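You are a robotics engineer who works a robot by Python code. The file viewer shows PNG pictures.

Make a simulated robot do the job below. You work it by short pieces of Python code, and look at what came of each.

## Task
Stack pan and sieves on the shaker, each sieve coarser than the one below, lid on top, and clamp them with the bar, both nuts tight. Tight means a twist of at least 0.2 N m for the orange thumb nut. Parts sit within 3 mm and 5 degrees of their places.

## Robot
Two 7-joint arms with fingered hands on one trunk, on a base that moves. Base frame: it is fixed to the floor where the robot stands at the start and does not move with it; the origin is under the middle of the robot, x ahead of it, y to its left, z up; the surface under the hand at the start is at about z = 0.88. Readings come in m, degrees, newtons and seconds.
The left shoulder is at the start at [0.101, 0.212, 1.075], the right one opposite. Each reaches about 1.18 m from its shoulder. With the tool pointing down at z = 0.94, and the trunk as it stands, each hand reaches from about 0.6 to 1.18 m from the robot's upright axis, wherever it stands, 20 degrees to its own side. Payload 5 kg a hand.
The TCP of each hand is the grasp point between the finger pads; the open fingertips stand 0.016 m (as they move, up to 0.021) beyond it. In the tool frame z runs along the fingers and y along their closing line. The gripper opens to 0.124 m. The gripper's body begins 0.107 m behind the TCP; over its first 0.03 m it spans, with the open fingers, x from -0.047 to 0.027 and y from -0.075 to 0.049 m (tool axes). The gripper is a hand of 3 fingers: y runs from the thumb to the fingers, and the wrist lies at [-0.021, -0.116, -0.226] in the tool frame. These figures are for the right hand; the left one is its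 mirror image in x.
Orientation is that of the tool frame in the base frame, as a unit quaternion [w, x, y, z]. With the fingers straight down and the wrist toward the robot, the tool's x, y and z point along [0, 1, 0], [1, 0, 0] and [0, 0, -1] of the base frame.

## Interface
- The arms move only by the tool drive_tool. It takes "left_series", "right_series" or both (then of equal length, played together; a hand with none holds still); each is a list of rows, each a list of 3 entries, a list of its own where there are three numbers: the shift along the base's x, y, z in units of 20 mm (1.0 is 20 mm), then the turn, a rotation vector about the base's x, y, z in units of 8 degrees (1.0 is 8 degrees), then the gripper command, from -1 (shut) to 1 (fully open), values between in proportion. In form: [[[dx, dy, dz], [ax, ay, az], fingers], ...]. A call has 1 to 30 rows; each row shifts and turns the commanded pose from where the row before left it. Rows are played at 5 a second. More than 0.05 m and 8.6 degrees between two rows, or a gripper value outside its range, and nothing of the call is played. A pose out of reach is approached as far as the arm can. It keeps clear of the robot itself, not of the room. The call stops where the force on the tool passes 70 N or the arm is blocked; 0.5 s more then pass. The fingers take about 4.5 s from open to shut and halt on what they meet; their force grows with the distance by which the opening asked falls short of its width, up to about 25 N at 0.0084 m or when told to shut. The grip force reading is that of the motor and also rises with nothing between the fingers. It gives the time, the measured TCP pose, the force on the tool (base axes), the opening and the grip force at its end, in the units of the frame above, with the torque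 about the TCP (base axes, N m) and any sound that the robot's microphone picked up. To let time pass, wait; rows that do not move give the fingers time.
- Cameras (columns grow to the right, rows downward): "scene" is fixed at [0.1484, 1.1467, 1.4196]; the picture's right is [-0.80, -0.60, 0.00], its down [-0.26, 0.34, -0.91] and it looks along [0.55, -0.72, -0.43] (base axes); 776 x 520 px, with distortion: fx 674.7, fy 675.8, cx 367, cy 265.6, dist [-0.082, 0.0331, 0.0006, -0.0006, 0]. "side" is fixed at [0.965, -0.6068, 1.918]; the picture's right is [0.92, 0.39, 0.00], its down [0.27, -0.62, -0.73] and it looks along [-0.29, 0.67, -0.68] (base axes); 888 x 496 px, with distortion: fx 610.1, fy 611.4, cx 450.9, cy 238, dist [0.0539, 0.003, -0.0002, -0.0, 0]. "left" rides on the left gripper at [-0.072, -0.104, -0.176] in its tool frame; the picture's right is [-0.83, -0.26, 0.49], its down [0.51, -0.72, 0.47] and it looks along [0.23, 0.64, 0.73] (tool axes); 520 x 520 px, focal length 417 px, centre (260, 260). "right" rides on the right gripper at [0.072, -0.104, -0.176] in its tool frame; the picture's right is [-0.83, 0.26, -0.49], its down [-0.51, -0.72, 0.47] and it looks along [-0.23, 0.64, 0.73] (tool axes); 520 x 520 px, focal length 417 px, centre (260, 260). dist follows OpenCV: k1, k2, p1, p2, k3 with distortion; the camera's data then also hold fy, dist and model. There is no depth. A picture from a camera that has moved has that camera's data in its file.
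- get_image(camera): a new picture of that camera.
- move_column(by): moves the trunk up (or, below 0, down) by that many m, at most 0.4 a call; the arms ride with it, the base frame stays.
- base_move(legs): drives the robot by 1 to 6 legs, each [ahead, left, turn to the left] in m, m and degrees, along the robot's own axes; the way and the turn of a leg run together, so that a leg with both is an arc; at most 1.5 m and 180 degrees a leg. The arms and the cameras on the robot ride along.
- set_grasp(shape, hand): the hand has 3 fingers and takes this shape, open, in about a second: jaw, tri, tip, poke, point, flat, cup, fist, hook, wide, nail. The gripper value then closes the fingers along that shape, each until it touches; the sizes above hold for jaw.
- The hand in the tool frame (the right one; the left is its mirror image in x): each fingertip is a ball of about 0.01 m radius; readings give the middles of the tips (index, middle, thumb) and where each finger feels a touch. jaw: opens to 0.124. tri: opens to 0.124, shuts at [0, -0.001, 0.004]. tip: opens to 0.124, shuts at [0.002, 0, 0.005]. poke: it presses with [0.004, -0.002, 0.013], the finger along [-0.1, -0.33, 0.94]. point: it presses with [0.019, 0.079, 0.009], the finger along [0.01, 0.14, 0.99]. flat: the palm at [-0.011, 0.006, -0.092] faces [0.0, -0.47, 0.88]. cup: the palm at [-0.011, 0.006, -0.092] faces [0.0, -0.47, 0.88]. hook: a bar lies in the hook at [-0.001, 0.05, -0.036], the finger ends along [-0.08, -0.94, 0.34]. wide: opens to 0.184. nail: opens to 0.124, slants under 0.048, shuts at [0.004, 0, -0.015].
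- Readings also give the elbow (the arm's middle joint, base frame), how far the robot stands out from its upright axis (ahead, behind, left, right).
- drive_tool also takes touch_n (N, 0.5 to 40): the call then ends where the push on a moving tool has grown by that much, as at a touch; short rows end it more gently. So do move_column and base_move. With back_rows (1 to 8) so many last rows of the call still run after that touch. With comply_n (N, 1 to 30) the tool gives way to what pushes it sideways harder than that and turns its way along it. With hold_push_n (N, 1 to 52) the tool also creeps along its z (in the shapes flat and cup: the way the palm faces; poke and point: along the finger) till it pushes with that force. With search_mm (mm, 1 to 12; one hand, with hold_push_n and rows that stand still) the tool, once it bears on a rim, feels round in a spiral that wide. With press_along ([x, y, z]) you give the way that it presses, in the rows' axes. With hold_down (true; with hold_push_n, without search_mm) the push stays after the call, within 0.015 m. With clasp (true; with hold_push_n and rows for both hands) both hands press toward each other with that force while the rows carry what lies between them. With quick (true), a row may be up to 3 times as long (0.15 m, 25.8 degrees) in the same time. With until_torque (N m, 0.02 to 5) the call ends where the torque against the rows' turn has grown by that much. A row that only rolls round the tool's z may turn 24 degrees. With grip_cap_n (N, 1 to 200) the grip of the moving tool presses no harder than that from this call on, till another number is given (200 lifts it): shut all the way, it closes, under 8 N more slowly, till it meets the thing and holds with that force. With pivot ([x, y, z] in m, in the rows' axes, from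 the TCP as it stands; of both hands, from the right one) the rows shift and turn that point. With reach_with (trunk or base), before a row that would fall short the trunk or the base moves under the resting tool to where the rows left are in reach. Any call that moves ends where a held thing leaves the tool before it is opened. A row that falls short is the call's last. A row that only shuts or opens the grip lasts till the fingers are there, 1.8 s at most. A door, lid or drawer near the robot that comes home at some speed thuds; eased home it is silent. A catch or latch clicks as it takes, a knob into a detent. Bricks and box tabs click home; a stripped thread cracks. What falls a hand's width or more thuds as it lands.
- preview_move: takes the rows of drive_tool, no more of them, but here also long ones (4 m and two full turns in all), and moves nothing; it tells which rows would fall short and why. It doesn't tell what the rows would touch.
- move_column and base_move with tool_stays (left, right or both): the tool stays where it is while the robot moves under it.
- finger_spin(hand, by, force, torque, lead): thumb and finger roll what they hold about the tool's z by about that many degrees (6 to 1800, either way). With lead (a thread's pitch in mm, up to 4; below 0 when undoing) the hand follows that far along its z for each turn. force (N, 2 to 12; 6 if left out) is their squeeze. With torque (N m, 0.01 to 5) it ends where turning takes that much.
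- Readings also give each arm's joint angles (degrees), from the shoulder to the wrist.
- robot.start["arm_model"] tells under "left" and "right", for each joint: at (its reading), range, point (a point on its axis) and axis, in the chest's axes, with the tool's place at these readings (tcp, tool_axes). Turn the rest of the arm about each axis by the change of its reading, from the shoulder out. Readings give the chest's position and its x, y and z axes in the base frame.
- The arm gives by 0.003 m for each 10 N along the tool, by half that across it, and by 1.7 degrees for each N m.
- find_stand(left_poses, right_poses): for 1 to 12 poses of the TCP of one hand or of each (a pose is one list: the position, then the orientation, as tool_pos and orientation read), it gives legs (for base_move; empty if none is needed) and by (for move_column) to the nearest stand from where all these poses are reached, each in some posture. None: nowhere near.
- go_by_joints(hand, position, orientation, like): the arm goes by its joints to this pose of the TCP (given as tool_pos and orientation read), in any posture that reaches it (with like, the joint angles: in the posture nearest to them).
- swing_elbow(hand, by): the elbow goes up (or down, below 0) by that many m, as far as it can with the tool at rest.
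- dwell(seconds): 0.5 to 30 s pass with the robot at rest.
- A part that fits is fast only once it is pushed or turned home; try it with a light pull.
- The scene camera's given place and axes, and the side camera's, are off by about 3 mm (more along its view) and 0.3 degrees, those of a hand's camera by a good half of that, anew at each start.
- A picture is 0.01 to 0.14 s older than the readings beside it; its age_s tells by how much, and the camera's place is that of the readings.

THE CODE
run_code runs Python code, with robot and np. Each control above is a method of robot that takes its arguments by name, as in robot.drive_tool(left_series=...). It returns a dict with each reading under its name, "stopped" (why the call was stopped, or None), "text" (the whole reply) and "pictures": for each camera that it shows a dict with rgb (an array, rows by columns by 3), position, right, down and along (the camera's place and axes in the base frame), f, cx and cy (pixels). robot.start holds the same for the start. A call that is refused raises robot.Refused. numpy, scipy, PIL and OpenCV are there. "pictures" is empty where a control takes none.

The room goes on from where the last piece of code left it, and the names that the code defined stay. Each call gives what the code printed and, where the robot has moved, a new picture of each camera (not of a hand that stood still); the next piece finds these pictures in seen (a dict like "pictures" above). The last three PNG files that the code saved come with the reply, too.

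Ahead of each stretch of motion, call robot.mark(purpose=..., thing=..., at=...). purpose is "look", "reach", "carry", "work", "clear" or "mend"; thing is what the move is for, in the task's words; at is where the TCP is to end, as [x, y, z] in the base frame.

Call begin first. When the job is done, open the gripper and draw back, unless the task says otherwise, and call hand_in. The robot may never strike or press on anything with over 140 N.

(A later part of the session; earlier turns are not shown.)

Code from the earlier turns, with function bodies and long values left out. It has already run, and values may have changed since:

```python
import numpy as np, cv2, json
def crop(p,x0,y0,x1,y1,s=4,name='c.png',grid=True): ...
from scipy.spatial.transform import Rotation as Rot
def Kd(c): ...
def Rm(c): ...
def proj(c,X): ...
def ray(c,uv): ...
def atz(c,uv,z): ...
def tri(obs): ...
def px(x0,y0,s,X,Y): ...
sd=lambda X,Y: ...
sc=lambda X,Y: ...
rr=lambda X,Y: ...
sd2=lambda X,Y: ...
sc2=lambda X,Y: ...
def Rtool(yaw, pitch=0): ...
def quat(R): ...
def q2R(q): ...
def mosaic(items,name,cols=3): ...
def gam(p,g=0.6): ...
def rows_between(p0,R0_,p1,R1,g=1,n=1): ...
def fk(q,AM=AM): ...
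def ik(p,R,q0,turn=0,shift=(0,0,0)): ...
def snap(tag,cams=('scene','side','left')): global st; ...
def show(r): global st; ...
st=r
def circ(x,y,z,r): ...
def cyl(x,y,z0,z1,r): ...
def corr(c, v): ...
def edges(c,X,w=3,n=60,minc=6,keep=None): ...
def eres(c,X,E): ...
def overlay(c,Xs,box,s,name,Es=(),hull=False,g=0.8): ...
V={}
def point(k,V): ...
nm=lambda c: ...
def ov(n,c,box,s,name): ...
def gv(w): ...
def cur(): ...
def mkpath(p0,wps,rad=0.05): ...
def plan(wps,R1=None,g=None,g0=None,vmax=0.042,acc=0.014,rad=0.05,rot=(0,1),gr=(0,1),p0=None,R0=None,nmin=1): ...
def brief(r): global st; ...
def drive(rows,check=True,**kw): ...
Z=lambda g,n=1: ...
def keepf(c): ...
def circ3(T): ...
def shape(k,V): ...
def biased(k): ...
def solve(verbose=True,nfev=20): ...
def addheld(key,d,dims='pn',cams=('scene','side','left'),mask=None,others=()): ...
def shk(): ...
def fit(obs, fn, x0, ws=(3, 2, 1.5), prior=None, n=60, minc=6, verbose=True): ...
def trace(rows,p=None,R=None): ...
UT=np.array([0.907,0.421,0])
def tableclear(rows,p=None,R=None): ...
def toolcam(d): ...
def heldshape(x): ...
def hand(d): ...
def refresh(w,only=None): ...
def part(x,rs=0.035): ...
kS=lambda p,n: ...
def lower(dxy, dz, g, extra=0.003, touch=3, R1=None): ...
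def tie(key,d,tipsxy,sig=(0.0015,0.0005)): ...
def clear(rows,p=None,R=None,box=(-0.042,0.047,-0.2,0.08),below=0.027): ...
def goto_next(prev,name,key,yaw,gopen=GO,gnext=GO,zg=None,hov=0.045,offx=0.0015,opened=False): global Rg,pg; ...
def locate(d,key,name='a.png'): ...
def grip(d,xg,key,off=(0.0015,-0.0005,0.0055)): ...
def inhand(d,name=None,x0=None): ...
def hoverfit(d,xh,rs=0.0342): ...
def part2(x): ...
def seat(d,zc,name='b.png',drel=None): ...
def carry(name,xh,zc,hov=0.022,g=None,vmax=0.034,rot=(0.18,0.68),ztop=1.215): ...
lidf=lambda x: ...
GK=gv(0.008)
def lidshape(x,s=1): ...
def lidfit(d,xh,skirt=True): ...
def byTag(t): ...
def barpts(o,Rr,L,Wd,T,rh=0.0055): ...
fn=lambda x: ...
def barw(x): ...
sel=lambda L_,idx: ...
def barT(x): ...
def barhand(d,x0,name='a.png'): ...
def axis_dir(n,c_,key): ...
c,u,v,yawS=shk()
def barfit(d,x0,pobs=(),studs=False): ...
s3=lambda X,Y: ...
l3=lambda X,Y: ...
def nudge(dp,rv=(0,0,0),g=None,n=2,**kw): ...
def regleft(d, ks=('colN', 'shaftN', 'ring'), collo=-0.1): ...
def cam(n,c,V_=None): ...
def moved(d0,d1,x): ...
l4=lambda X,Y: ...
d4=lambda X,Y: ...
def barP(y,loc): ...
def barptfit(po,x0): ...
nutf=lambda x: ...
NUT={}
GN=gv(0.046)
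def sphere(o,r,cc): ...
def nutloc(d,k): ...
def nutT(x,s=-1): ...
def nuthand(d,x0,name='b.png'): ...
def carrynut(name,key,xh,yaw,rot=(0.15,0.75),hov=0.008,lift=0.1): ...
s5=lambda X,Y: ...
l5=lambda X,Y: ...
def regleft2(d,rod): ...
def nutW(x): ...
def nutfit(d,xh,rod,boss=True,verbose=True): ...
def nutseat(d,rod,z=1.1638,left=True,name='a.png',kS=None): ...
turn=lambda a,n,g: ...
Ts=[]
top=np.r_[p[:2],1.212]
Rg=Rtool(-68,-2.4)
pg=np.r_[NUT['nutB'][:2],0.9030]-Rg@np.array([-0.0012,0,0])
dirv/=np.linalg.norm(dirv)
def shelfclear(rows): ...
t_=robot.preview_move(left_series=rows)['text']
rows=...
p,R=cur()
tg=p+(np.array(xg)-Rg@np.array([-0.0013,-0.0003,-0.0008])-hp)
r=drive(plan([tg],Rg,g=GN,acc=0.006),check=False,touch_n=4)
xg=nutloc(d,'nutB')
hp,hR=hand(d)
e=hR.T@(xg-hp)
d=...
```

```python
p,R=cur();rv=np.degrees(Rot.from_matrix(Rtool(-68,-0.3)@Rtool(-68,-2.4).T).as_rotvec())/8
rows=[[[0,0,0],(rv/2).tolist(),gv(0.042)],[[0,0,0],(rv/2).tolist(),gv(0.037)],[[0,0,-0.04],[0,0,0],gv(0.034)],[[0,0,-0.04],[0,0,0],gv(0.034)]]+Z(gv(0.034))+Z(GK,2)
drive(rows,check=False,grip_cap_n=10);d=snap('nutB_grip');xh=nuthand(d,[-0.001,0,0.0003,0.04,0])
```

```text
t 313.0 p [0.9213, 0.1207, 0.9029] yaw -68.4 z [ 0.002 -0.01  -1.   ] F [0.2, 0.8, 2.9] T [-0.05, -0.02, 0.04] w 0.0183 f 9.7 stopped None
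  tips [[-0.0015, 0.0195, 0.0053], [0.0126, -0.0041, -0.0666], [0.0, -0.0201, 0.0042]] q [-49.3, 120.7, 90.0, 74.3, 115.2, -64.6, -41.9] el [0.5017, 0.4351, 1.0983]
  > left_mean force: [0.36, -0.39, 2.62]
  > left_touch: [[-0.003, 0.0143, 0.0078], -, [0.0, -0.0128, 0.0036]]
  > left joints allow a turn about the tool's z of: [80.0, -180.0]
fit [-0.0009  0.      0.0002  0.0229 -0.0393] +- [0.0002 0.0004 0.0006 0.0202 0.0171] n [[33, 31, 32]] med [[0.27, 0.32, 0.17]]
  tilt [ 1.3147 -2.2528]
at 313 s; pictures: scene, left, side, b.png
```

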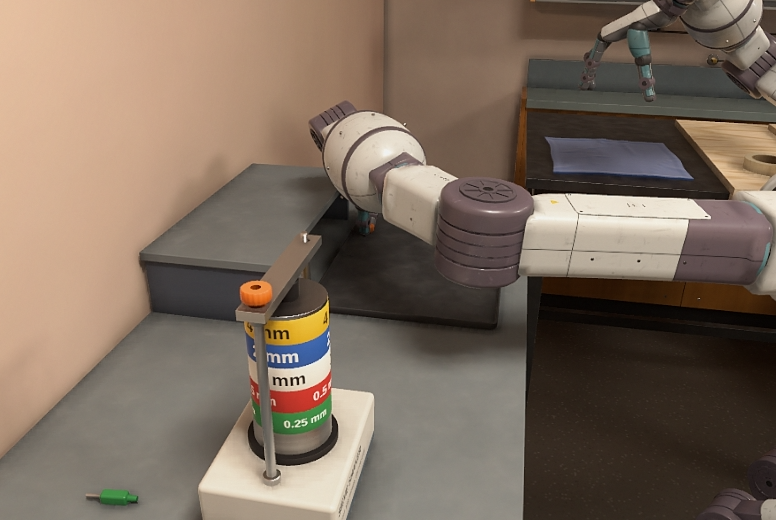

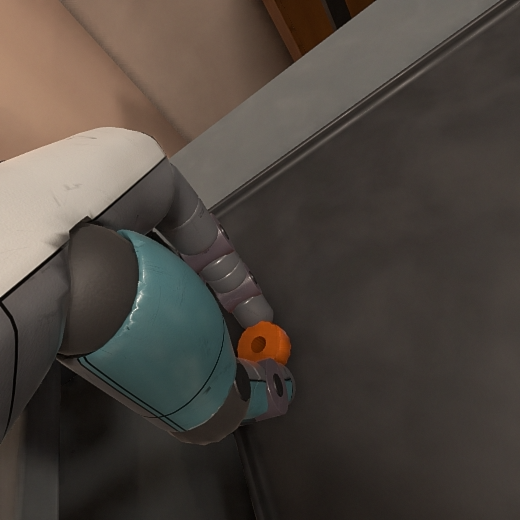

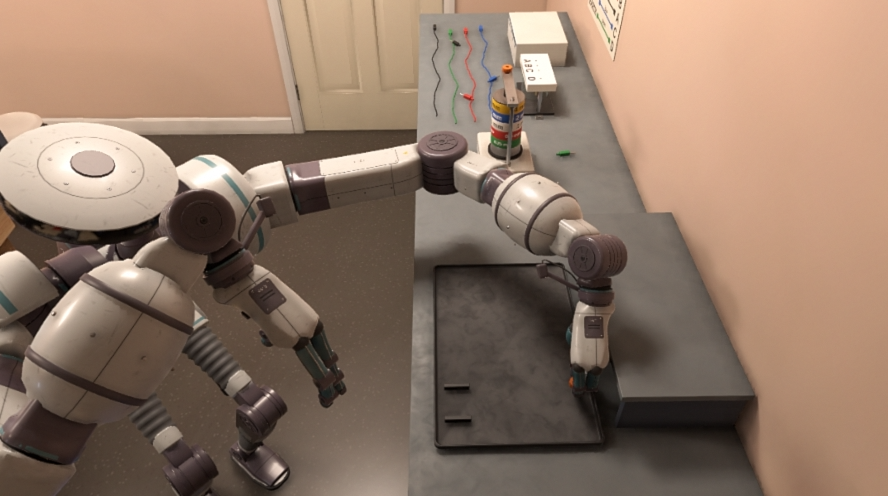

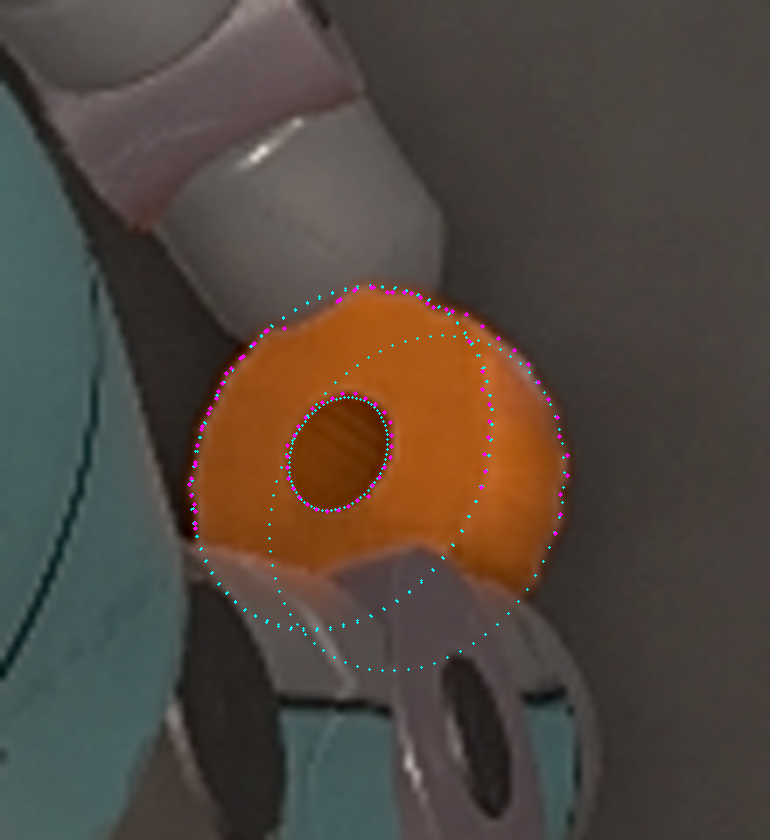

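```python
p,R=cur();RS=Rtool(38,-2.0)
tgt=np.r_[V['rodN'],V['rodz'][2]+0.016]-RS@xh[:3]+[0.0003,0.0,0.0];top=np.r_[tgt[:2],1.212]
dirv=p-top;dirv[2]=0;dirv/=np.linalg.norm(dirv)
rows=plan([p+[0,0,0.15]-0.012*u,top+0.2*dirv,top,tgt+[0,0,0.008]],RS,g=GK,rad=[0.06,0.08,0.035],rot=(0.17,0.82),vmax=0.034,acc=0.008)
print(len(rows),clear(rows,below=0.017),shelfclear(rows));assert clear(rows,below=0.017)>0.005 and shelfclear(rows)>0.005
robot.mark(purpose='carry',thing='second thumb nut',at=tgt.tolist())
drive(rows);d=snap('nutB_hover');xh=nuthand(d,xh,'b.png');x,e,t=nutfit(d,xh,'N')
```

```text
29 0.006688966898585669 0.007822526757057635
t 319.2 p [0.5835, 0.6747, 1.181] yaw 38.1 z [ 0.019  0.022 -1.   ] F [-0.9, -0.4, -0.7] T [0.02, 0.03, -0.03] w 0.0179 f 9.1 stopped None
  tips [[-0.002, 0.02, 0.0065], [0.0122, -0.0027, -0.0717], [0.0003, -0.0202, 0.0037]] q [-9.3, 78.9, 101.9, 94.8, 55.5, -112.7, 25.0] el [0.2161, 0.6039, 1.038]
  > left_touch: [[-0.0014, 0.0132, 0.0053], -, [-0.0009, -0.012, 0.0045]]
  > left joints allow a turn about the tool's z of: [70.0, -10.0]
fit [-0.001   0.0007  0.0003  0.0643 -0.0306] +- [0.0003 0.0004 0.0006 0.0176 0.0159] n [[34, 31, 37]] med [[0.36, 0.21, 0.29]]
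  tilt [ 3.682  -1.7507]
  cam fix [-0.0006  0.0005 -0.0003 -0.0016 -0.0007  0.0007] [60, 32, 9]
nut top [0.5846 0.6731 1.1814] bottom - stud top: u -0.0000 v -0.0025 z 0.0090 tilt about u -0.9 v 3.5
at 319 s; pictures: scene, left, side, b.png, a.png
```

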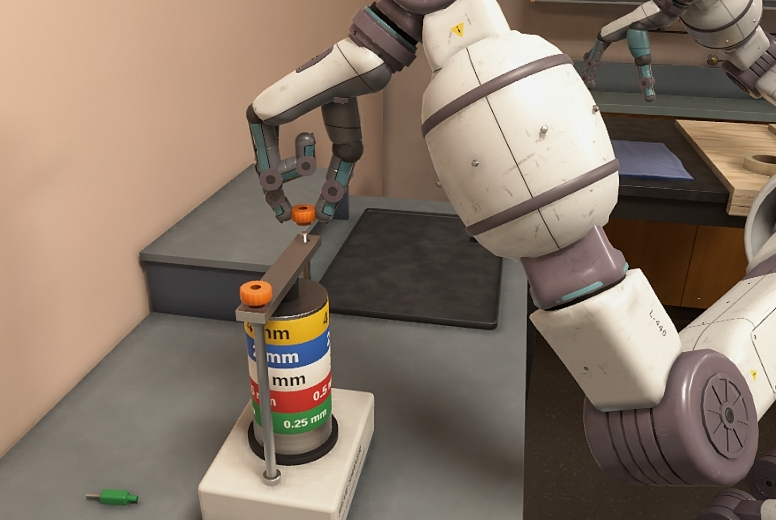

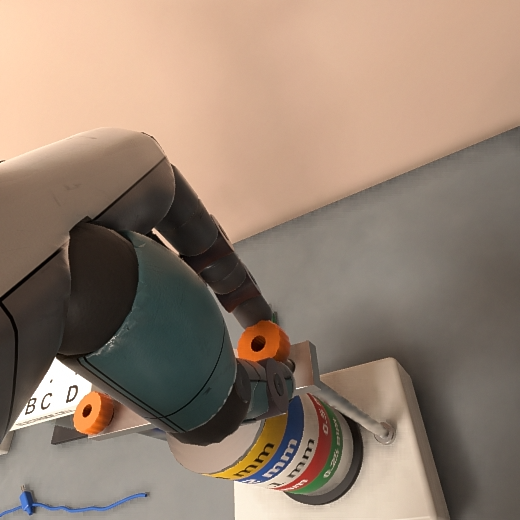

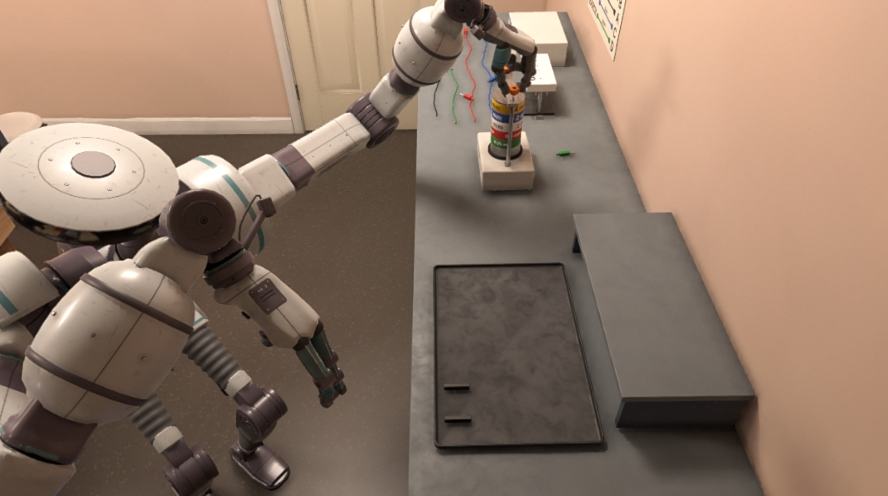

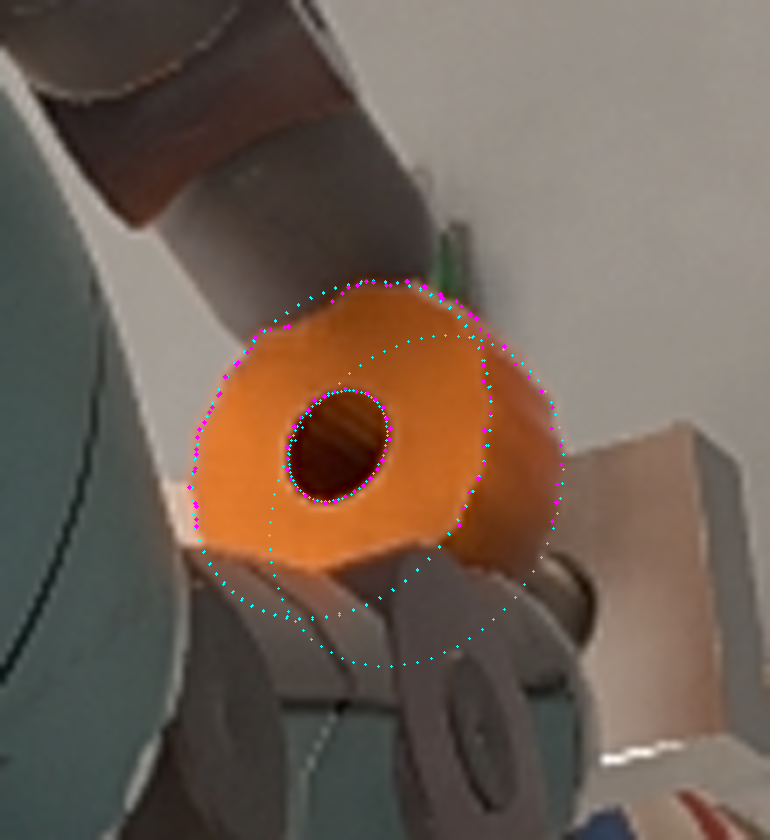

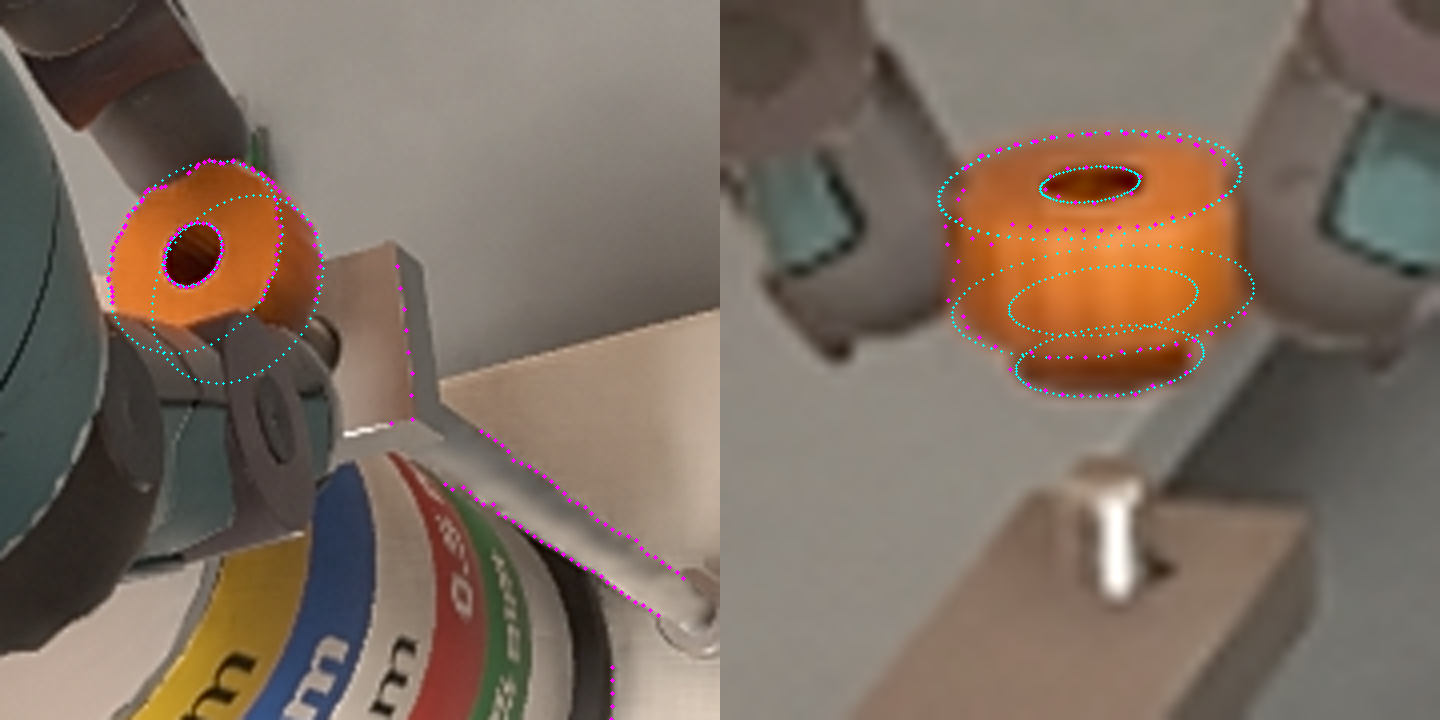

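```python
brief(robot.swing_elbow(hand='left',by=0.07));d=snap('nutB_hover1');xh=nuthand(d,xh,'b.png');x,e,t=nutfit(d,xh,'N')
```

```text
t 321.9 p [0.5839, 0.6744, 1.1813] yaw 38.0 z [ 0.021  0.021 -1.   ] F [-0.6, -0.7, -1.1] T [0.01, -0.03, 0.0] w 0.0179 f 10.3 stopped None
  tips [[-0.002, 0.02, 0.0065], [0.0122, -0.0027, -0.0717], [0.0003, -0.0202, 0.0037]] q [-56.6, 72.2, 134.7, 94.9, 69.4, -100.2, 31.8] el [0.1455, 0.6153, 1.1075]
  > left_touch: [[-0.0018, 0.013, 0.0052], -, [-0.0003, -0.0117, 0.0044]]
fit [-0.001   0.0007  0.0004  0.0756 -0.0165] +- [0.0003 0.0004 0.0006 0.0193 0.0162] n [[34, 31, 37]] med [[0.42, 0.25, 0.22]]
  tilt [ 4.3288 -0.9426]
  cam fix [-0.0006  0.0007 -0.0004 -0.0018 -0.0004  0.0006] [59, 32, 10]
nut top [0.5847 0.6727 1.1816] bottom - stud top: u -0.0001 v -0.0029 z 0.0091 tilt about u -0.9 v 3.8
at 322 s; pictures: scene, side, b.png, a.png
```

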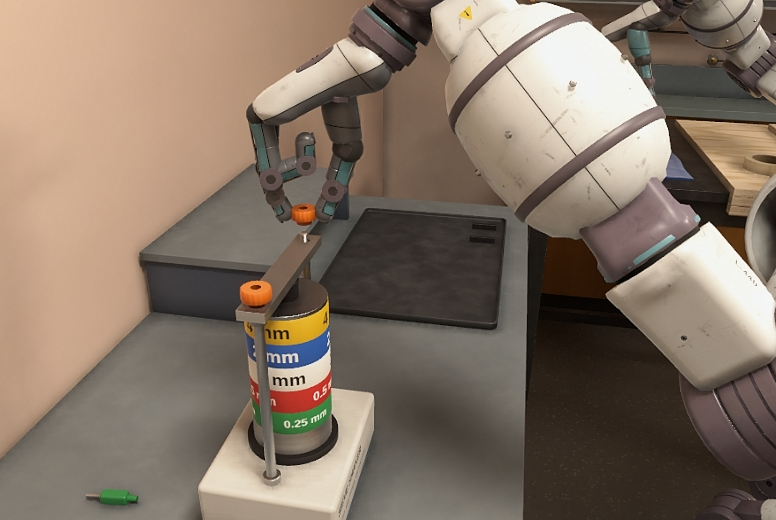

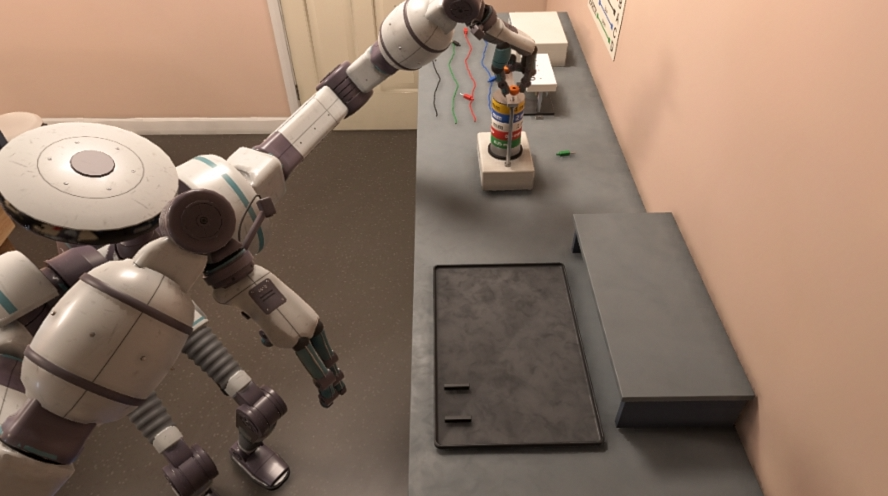

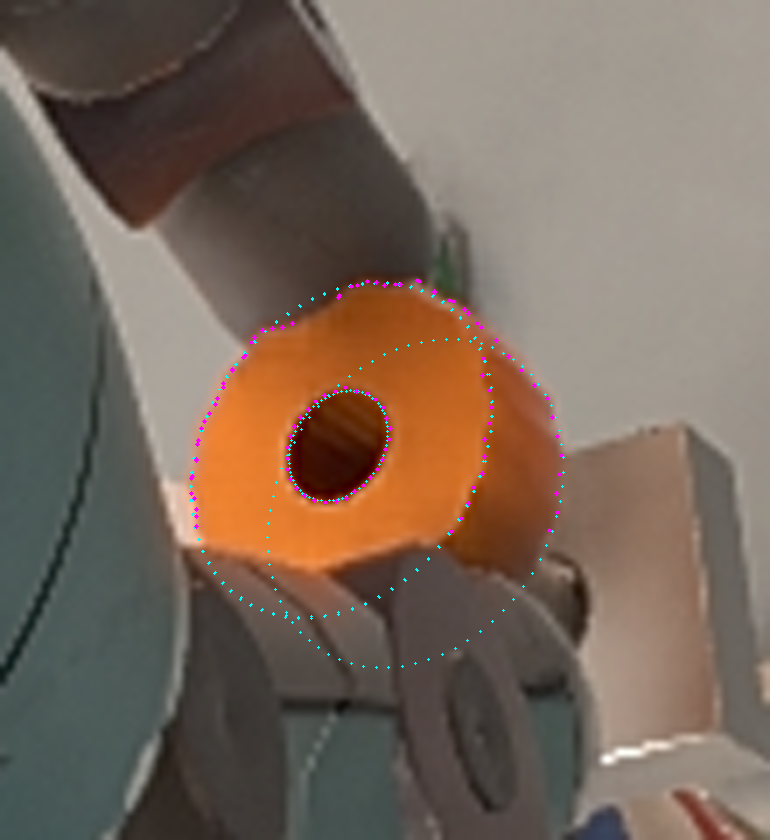

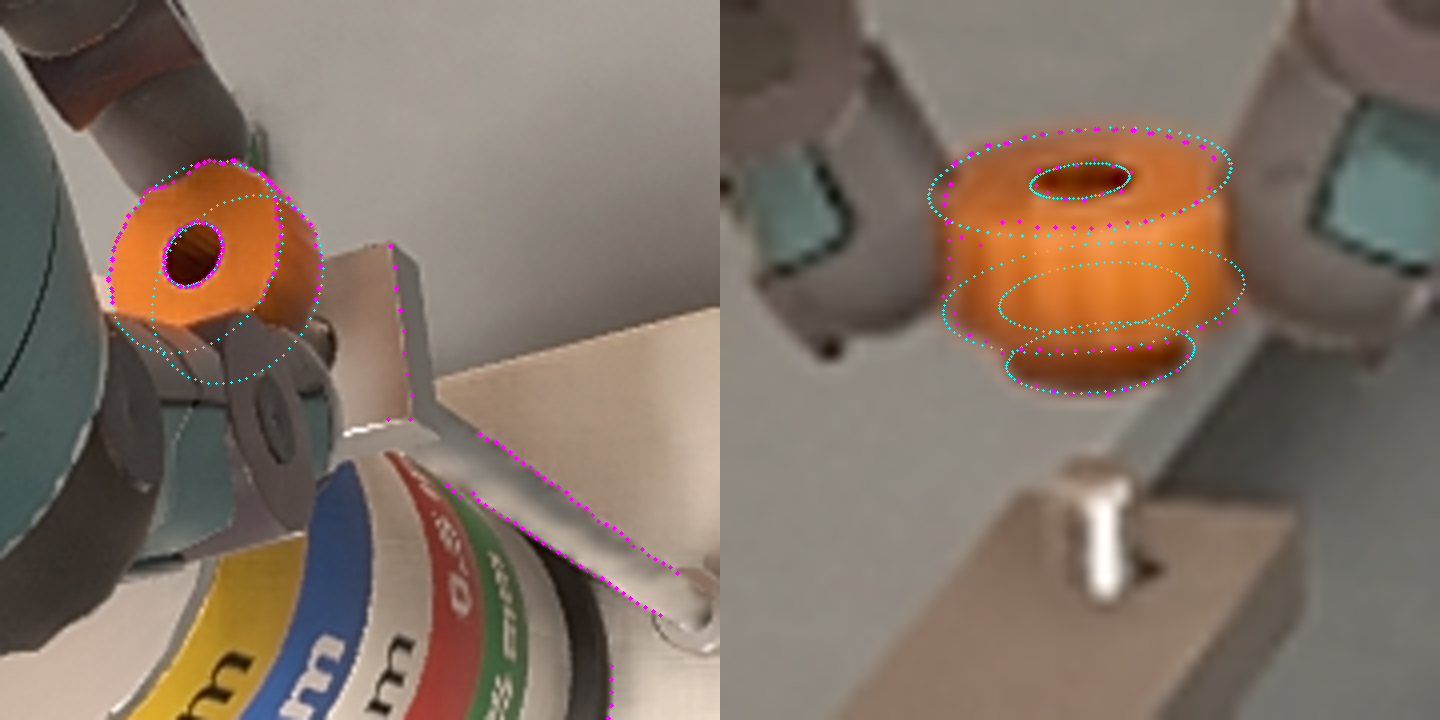

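```python
nudge(-0.0005*u+0.0022*v+[0,0,-0.006],-1.4*v,GK,n=3);d=snap('nutB_hover2');xh=nuthand(d,xh,'b.png');x,e,t=nutfit(d,xh,'N')
```

```text
t 322.9 p [0.5821, 0.6759, 1.1739] yaw 38.2 z [ 0.043  0.034 -0.998] F [-0.1, -0.2, -0.3] T [0.0, -0.01, -0.04] w 0.0179 f 10.0 stopped None
  tips [[-0.002, 0.02, 0.0065], [0.0122, -0.0027, -0.0717], [0.0003, -0.0202, 0.0037]] q [-50.0, 72.2, 129.5, 96.4, 67.3, -100.1, 31.5] el [0.1428, 0.6132, 1.0914]
  > left_touch: [[-0.0016, 0.0125, 0.005], -, [-0.0003, -0.0121, 0.0037]]
  > left joints allow a turn about the tool's z of: [90.0, -30.0]
fit [-0.001   0.0007  0.0004  0.0716 -0.0222] +- [0.0003 0.0004 0.0006 0.0174 0.0155] n [[34, 31, 38]] med [[0.43, 0.2, 0.26]]
  tilt [ 4.1017 -1.2711]
  cam fix [ 0.0007 -0.0005 -0.0002  0.0004  0.0013 -0.0008] [60, 33, 10]
nut top [0.5827 0.675  1.1755] bottom - stud top: u -0.0006 v 0.0002 z 0.0030 tilt about u -0.3 v 2.3
at 323 s; pictures: scene, left, side, b.png, a.png
```

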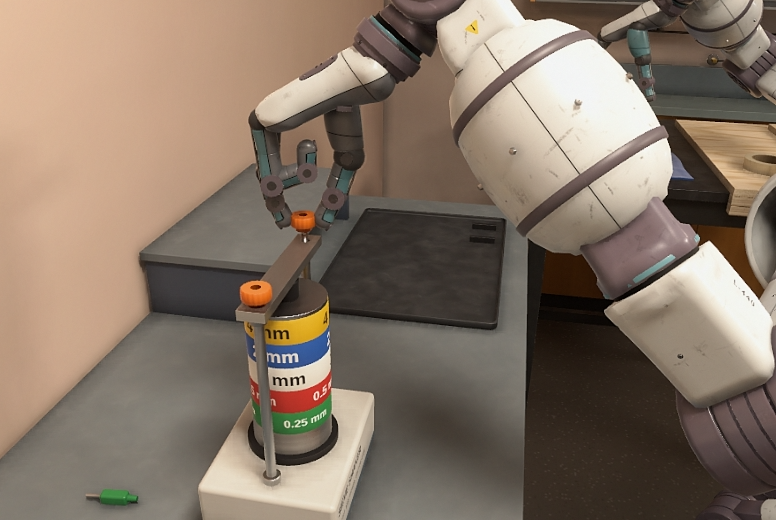

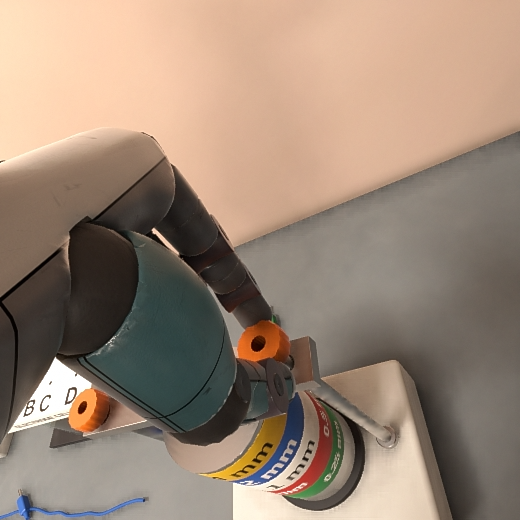

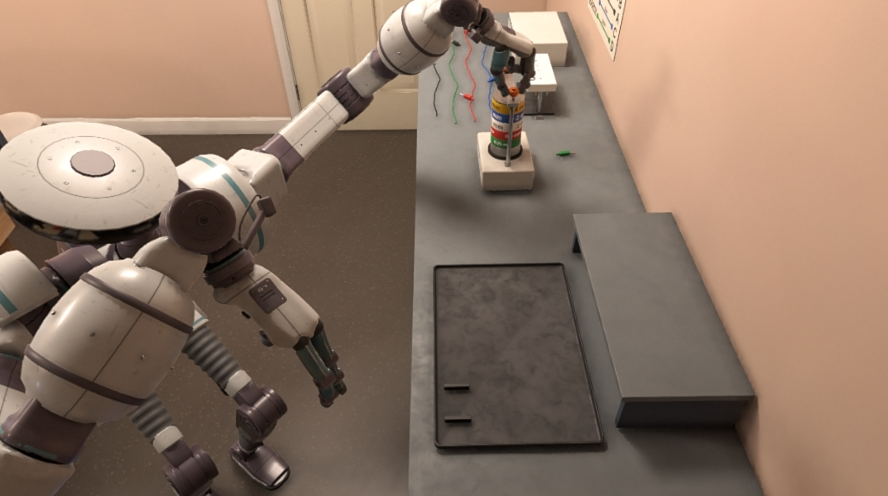

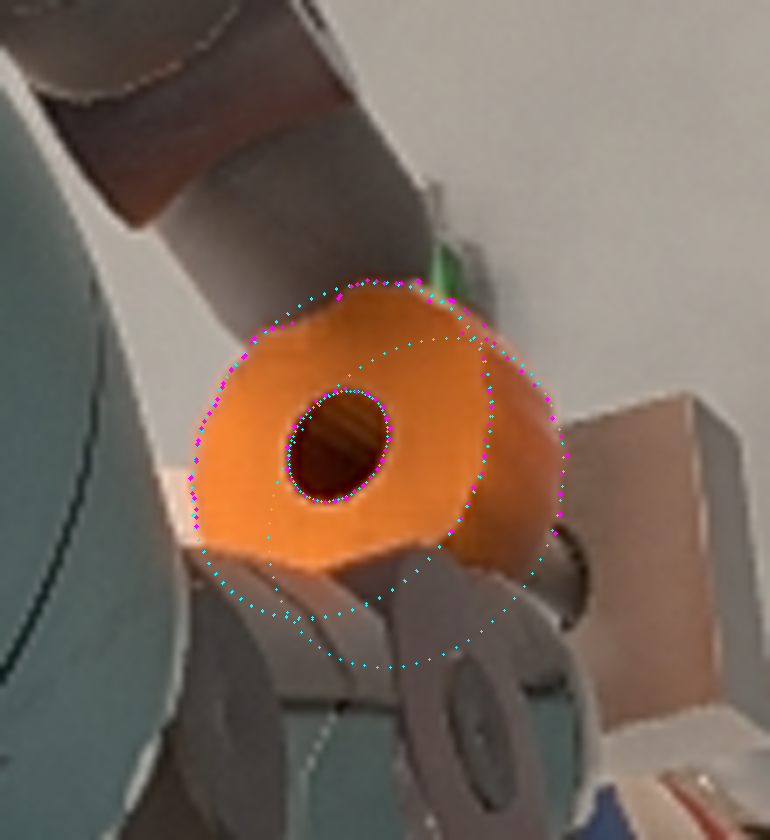

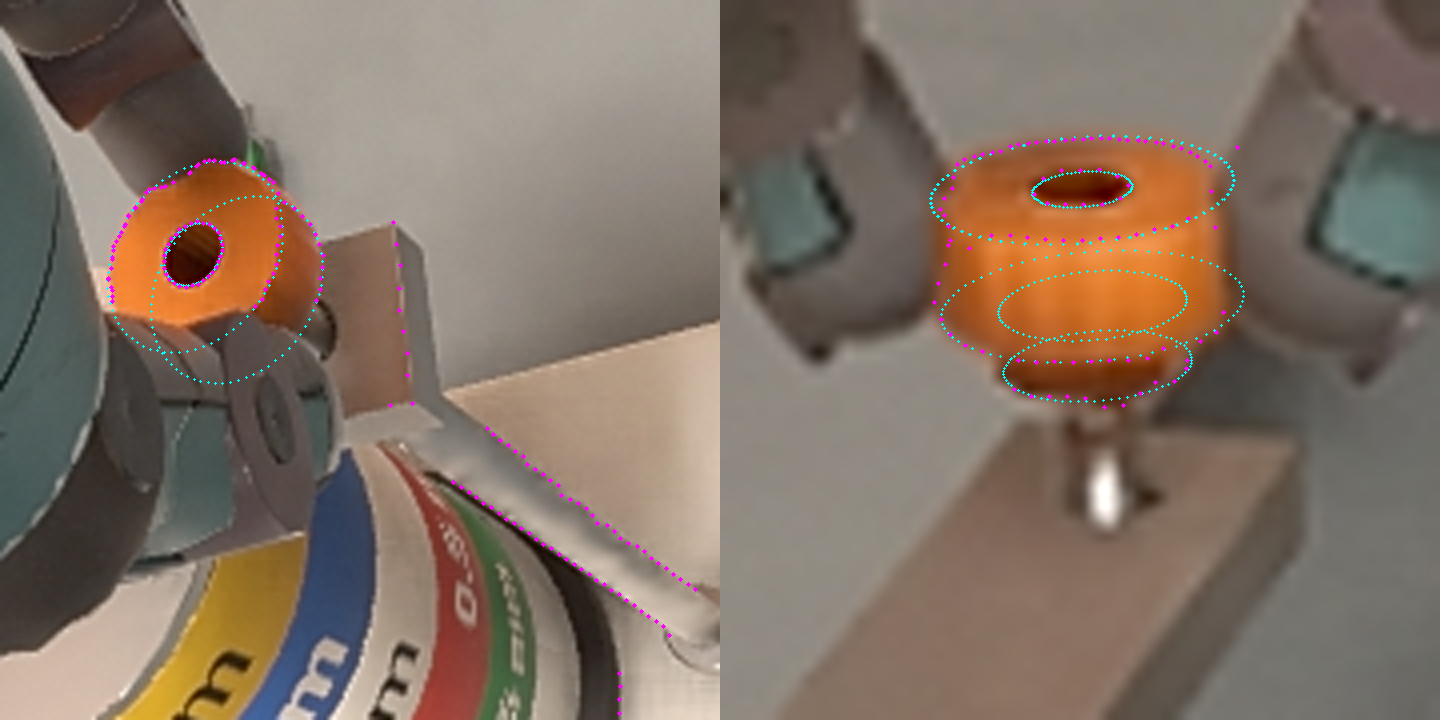

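```python
rows=[[[0,0,-0.075],[0,0,0],GK]]*2+[[[0,0,-0.04],[0,0,0],GK]]*8
z0=st['left_tool_pos'][2];drive(rows,check=False,touch_n=2.5);print(z0-st['left_tool_pos'][2]);d=snap('nutB_on');xh=nuthand(d,xh,'b.png');x,e,t=nutfit(d,xh,'N')
```

```text
t 324.9 p [0.5828, 0.6763, 1.1678] yaw 38.2 z [ 0.043  0.033 -0.999] F [0.0, -0.2, -2.4] T [-0.01, 0.0, 0.0] w 0.0178 f 10.1 stopped stopped in row 8 (left hand): the force on the tool changed by as much as was asked; the commanded pose now lies on the row's line, as far along as the tool got
  tips [[-0.002, 0.02, 0.0065], [0.0122, -0.0027, -0.0717], [0.0003, -0.0202, 0.0037]] q [-46.5, 72.4, 126.5, 96.9, 66.4, -100.6, 31.3] el [0.1471, 0.6098, 1.0834]
  > left_touch: [[-0.0018, 0.0134, 0.0047], -, [-0.0003, -0.0124, 0.004]]
  > left joints allow a turn about the tool's z of: [90.0, -30.0]
  > stopped in row 8 (left hand): the force on the tool changed by as much as was asked; the commanded pose now lies on the row's line, as far along as the tool got
0.006099999999999994
fit [-0.0012  0.0004  0.0004  0.0773 -0.0356] +- [0.0002 0.0004 0.0006 0.017  0.0159] n [[33, 31, 37]] med [[0.27, 0.18, 0.29]]
  tilt [ 4.4287 -2.0414]
  cam fix [ 0.0006 -0.0002 -0.0002  0.0002  0.0008 -0.0006] [60, 33, 2]
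nut top [0.583  0.6747 1.1683] bottom - stud top: u -0.0006 v -0.0003 z -0.0041 tilt about u -0.6 v 3.0
at 325 s; pictures: scene, left, side, b.png, a.png
```

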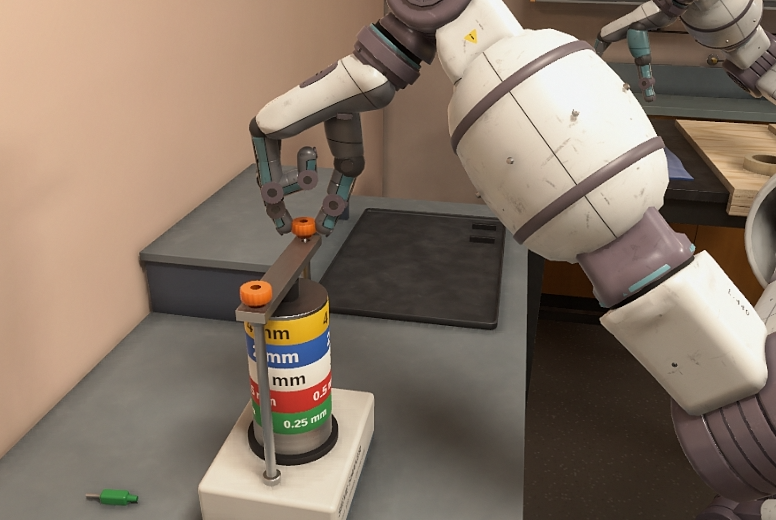

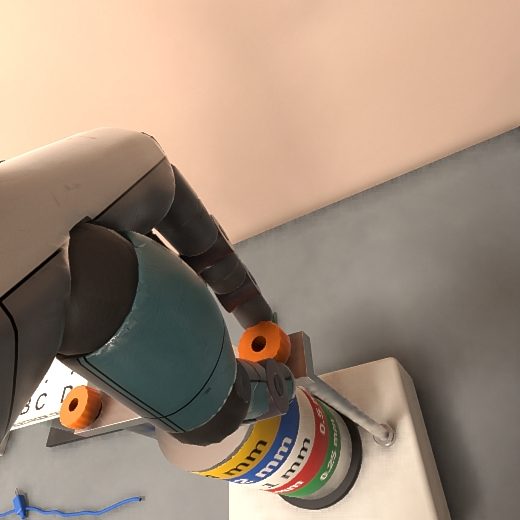

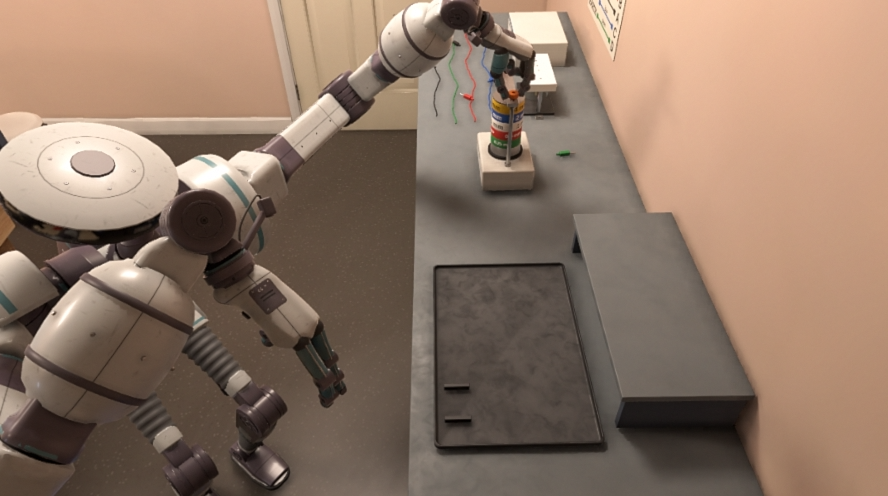

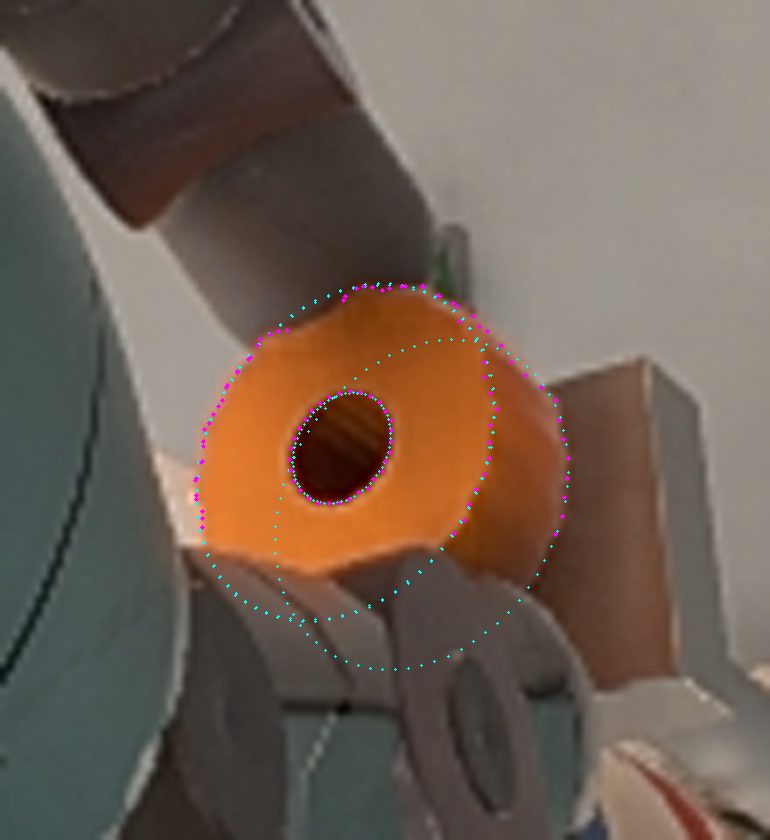

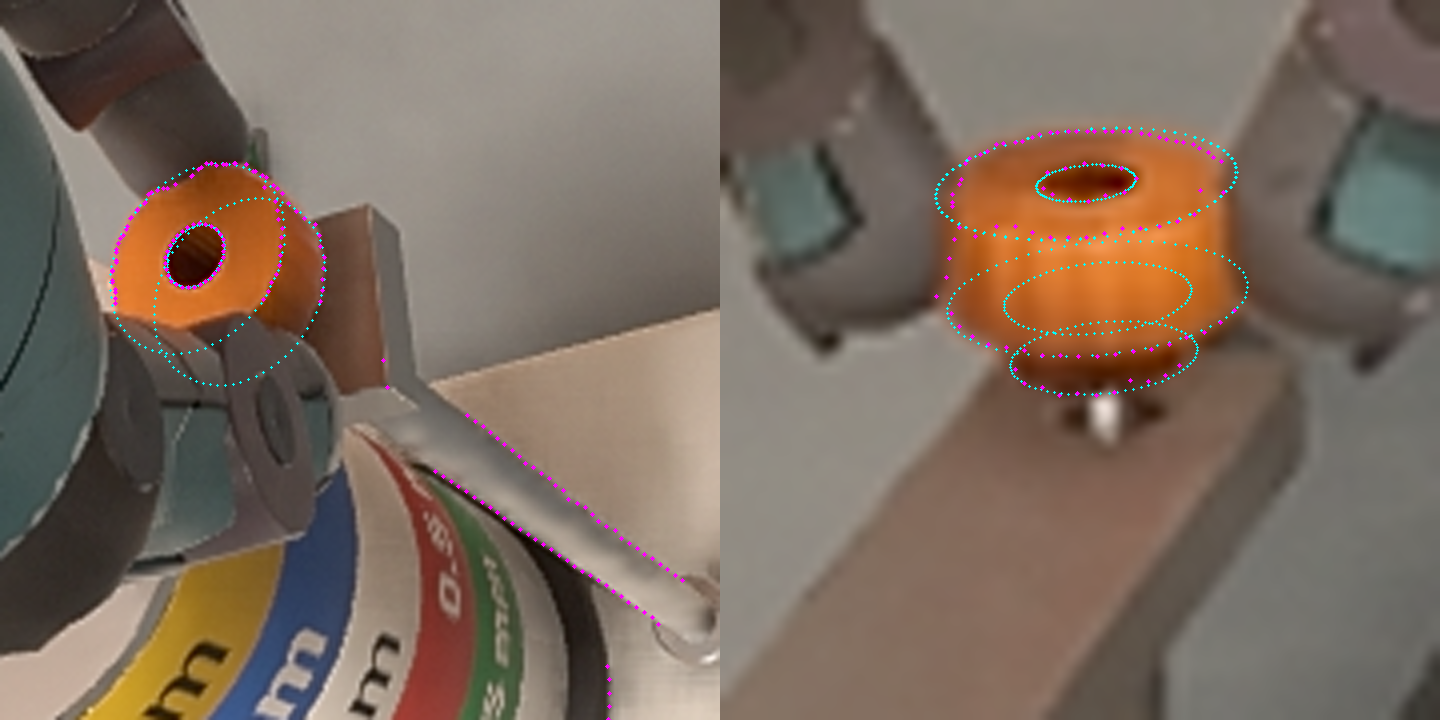

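```python
p,R=cur();robot.mark(purpose='work',thing='second thumb nut',at=(p-[0,0,0.0048]).tolist())
brief(robot.finger_spin(hand='left',by=950,force=6,torque=0.08,lead=1.25));d=snap('nutB_spin1');xh=nuthand(d,xh,'b.png');x,e,t=nutfit(d,xh,'N',boss=False)
```

```text
t 374.5 p [0.5817, 0.6751, 1.1642] yaw 38.2 z [ 0.043  0.033 -0.999] F [2.1, -0.9, -0.7] T [0.01, 0.01, 0.0] w 0.0266 f 0.1 stopped None
  tips [[-0.0042, 0.0237, 0.0054], [0.0121, -0.0043, -0.0609], [0.0017, -0.0253, 0.0039]] q [-46.3, 72.0, 125.9, 97.3, 66.5, -100.2, 31.6] el [0.1434, 0.6131, 1.0854]
  > fingers rolled: 948.0
  > strokes: 25
fit [-0.0018  0.      0.0007  0.0972 -0.0312] +- [0.0002 0.0004 0.0006 0.0148 0.0136] n [[35, 31, 41]] med [[0.3, 0.2, 0.19]]
  tilt [ 5.5695 -1.7888]
  cam fix [-0.0005 -0.0006  0.0004  0.0011 -0.0008  0.0002] [62, 33, 0]
nut top [0.5831 0.6749 1.1632] bottom - stud top: u -0.0002 v -0.0005 z -0.0093 tilt about u -1.7 v 2.1
at 375 s; pictures: scene, left, side, b.png, a.png
```

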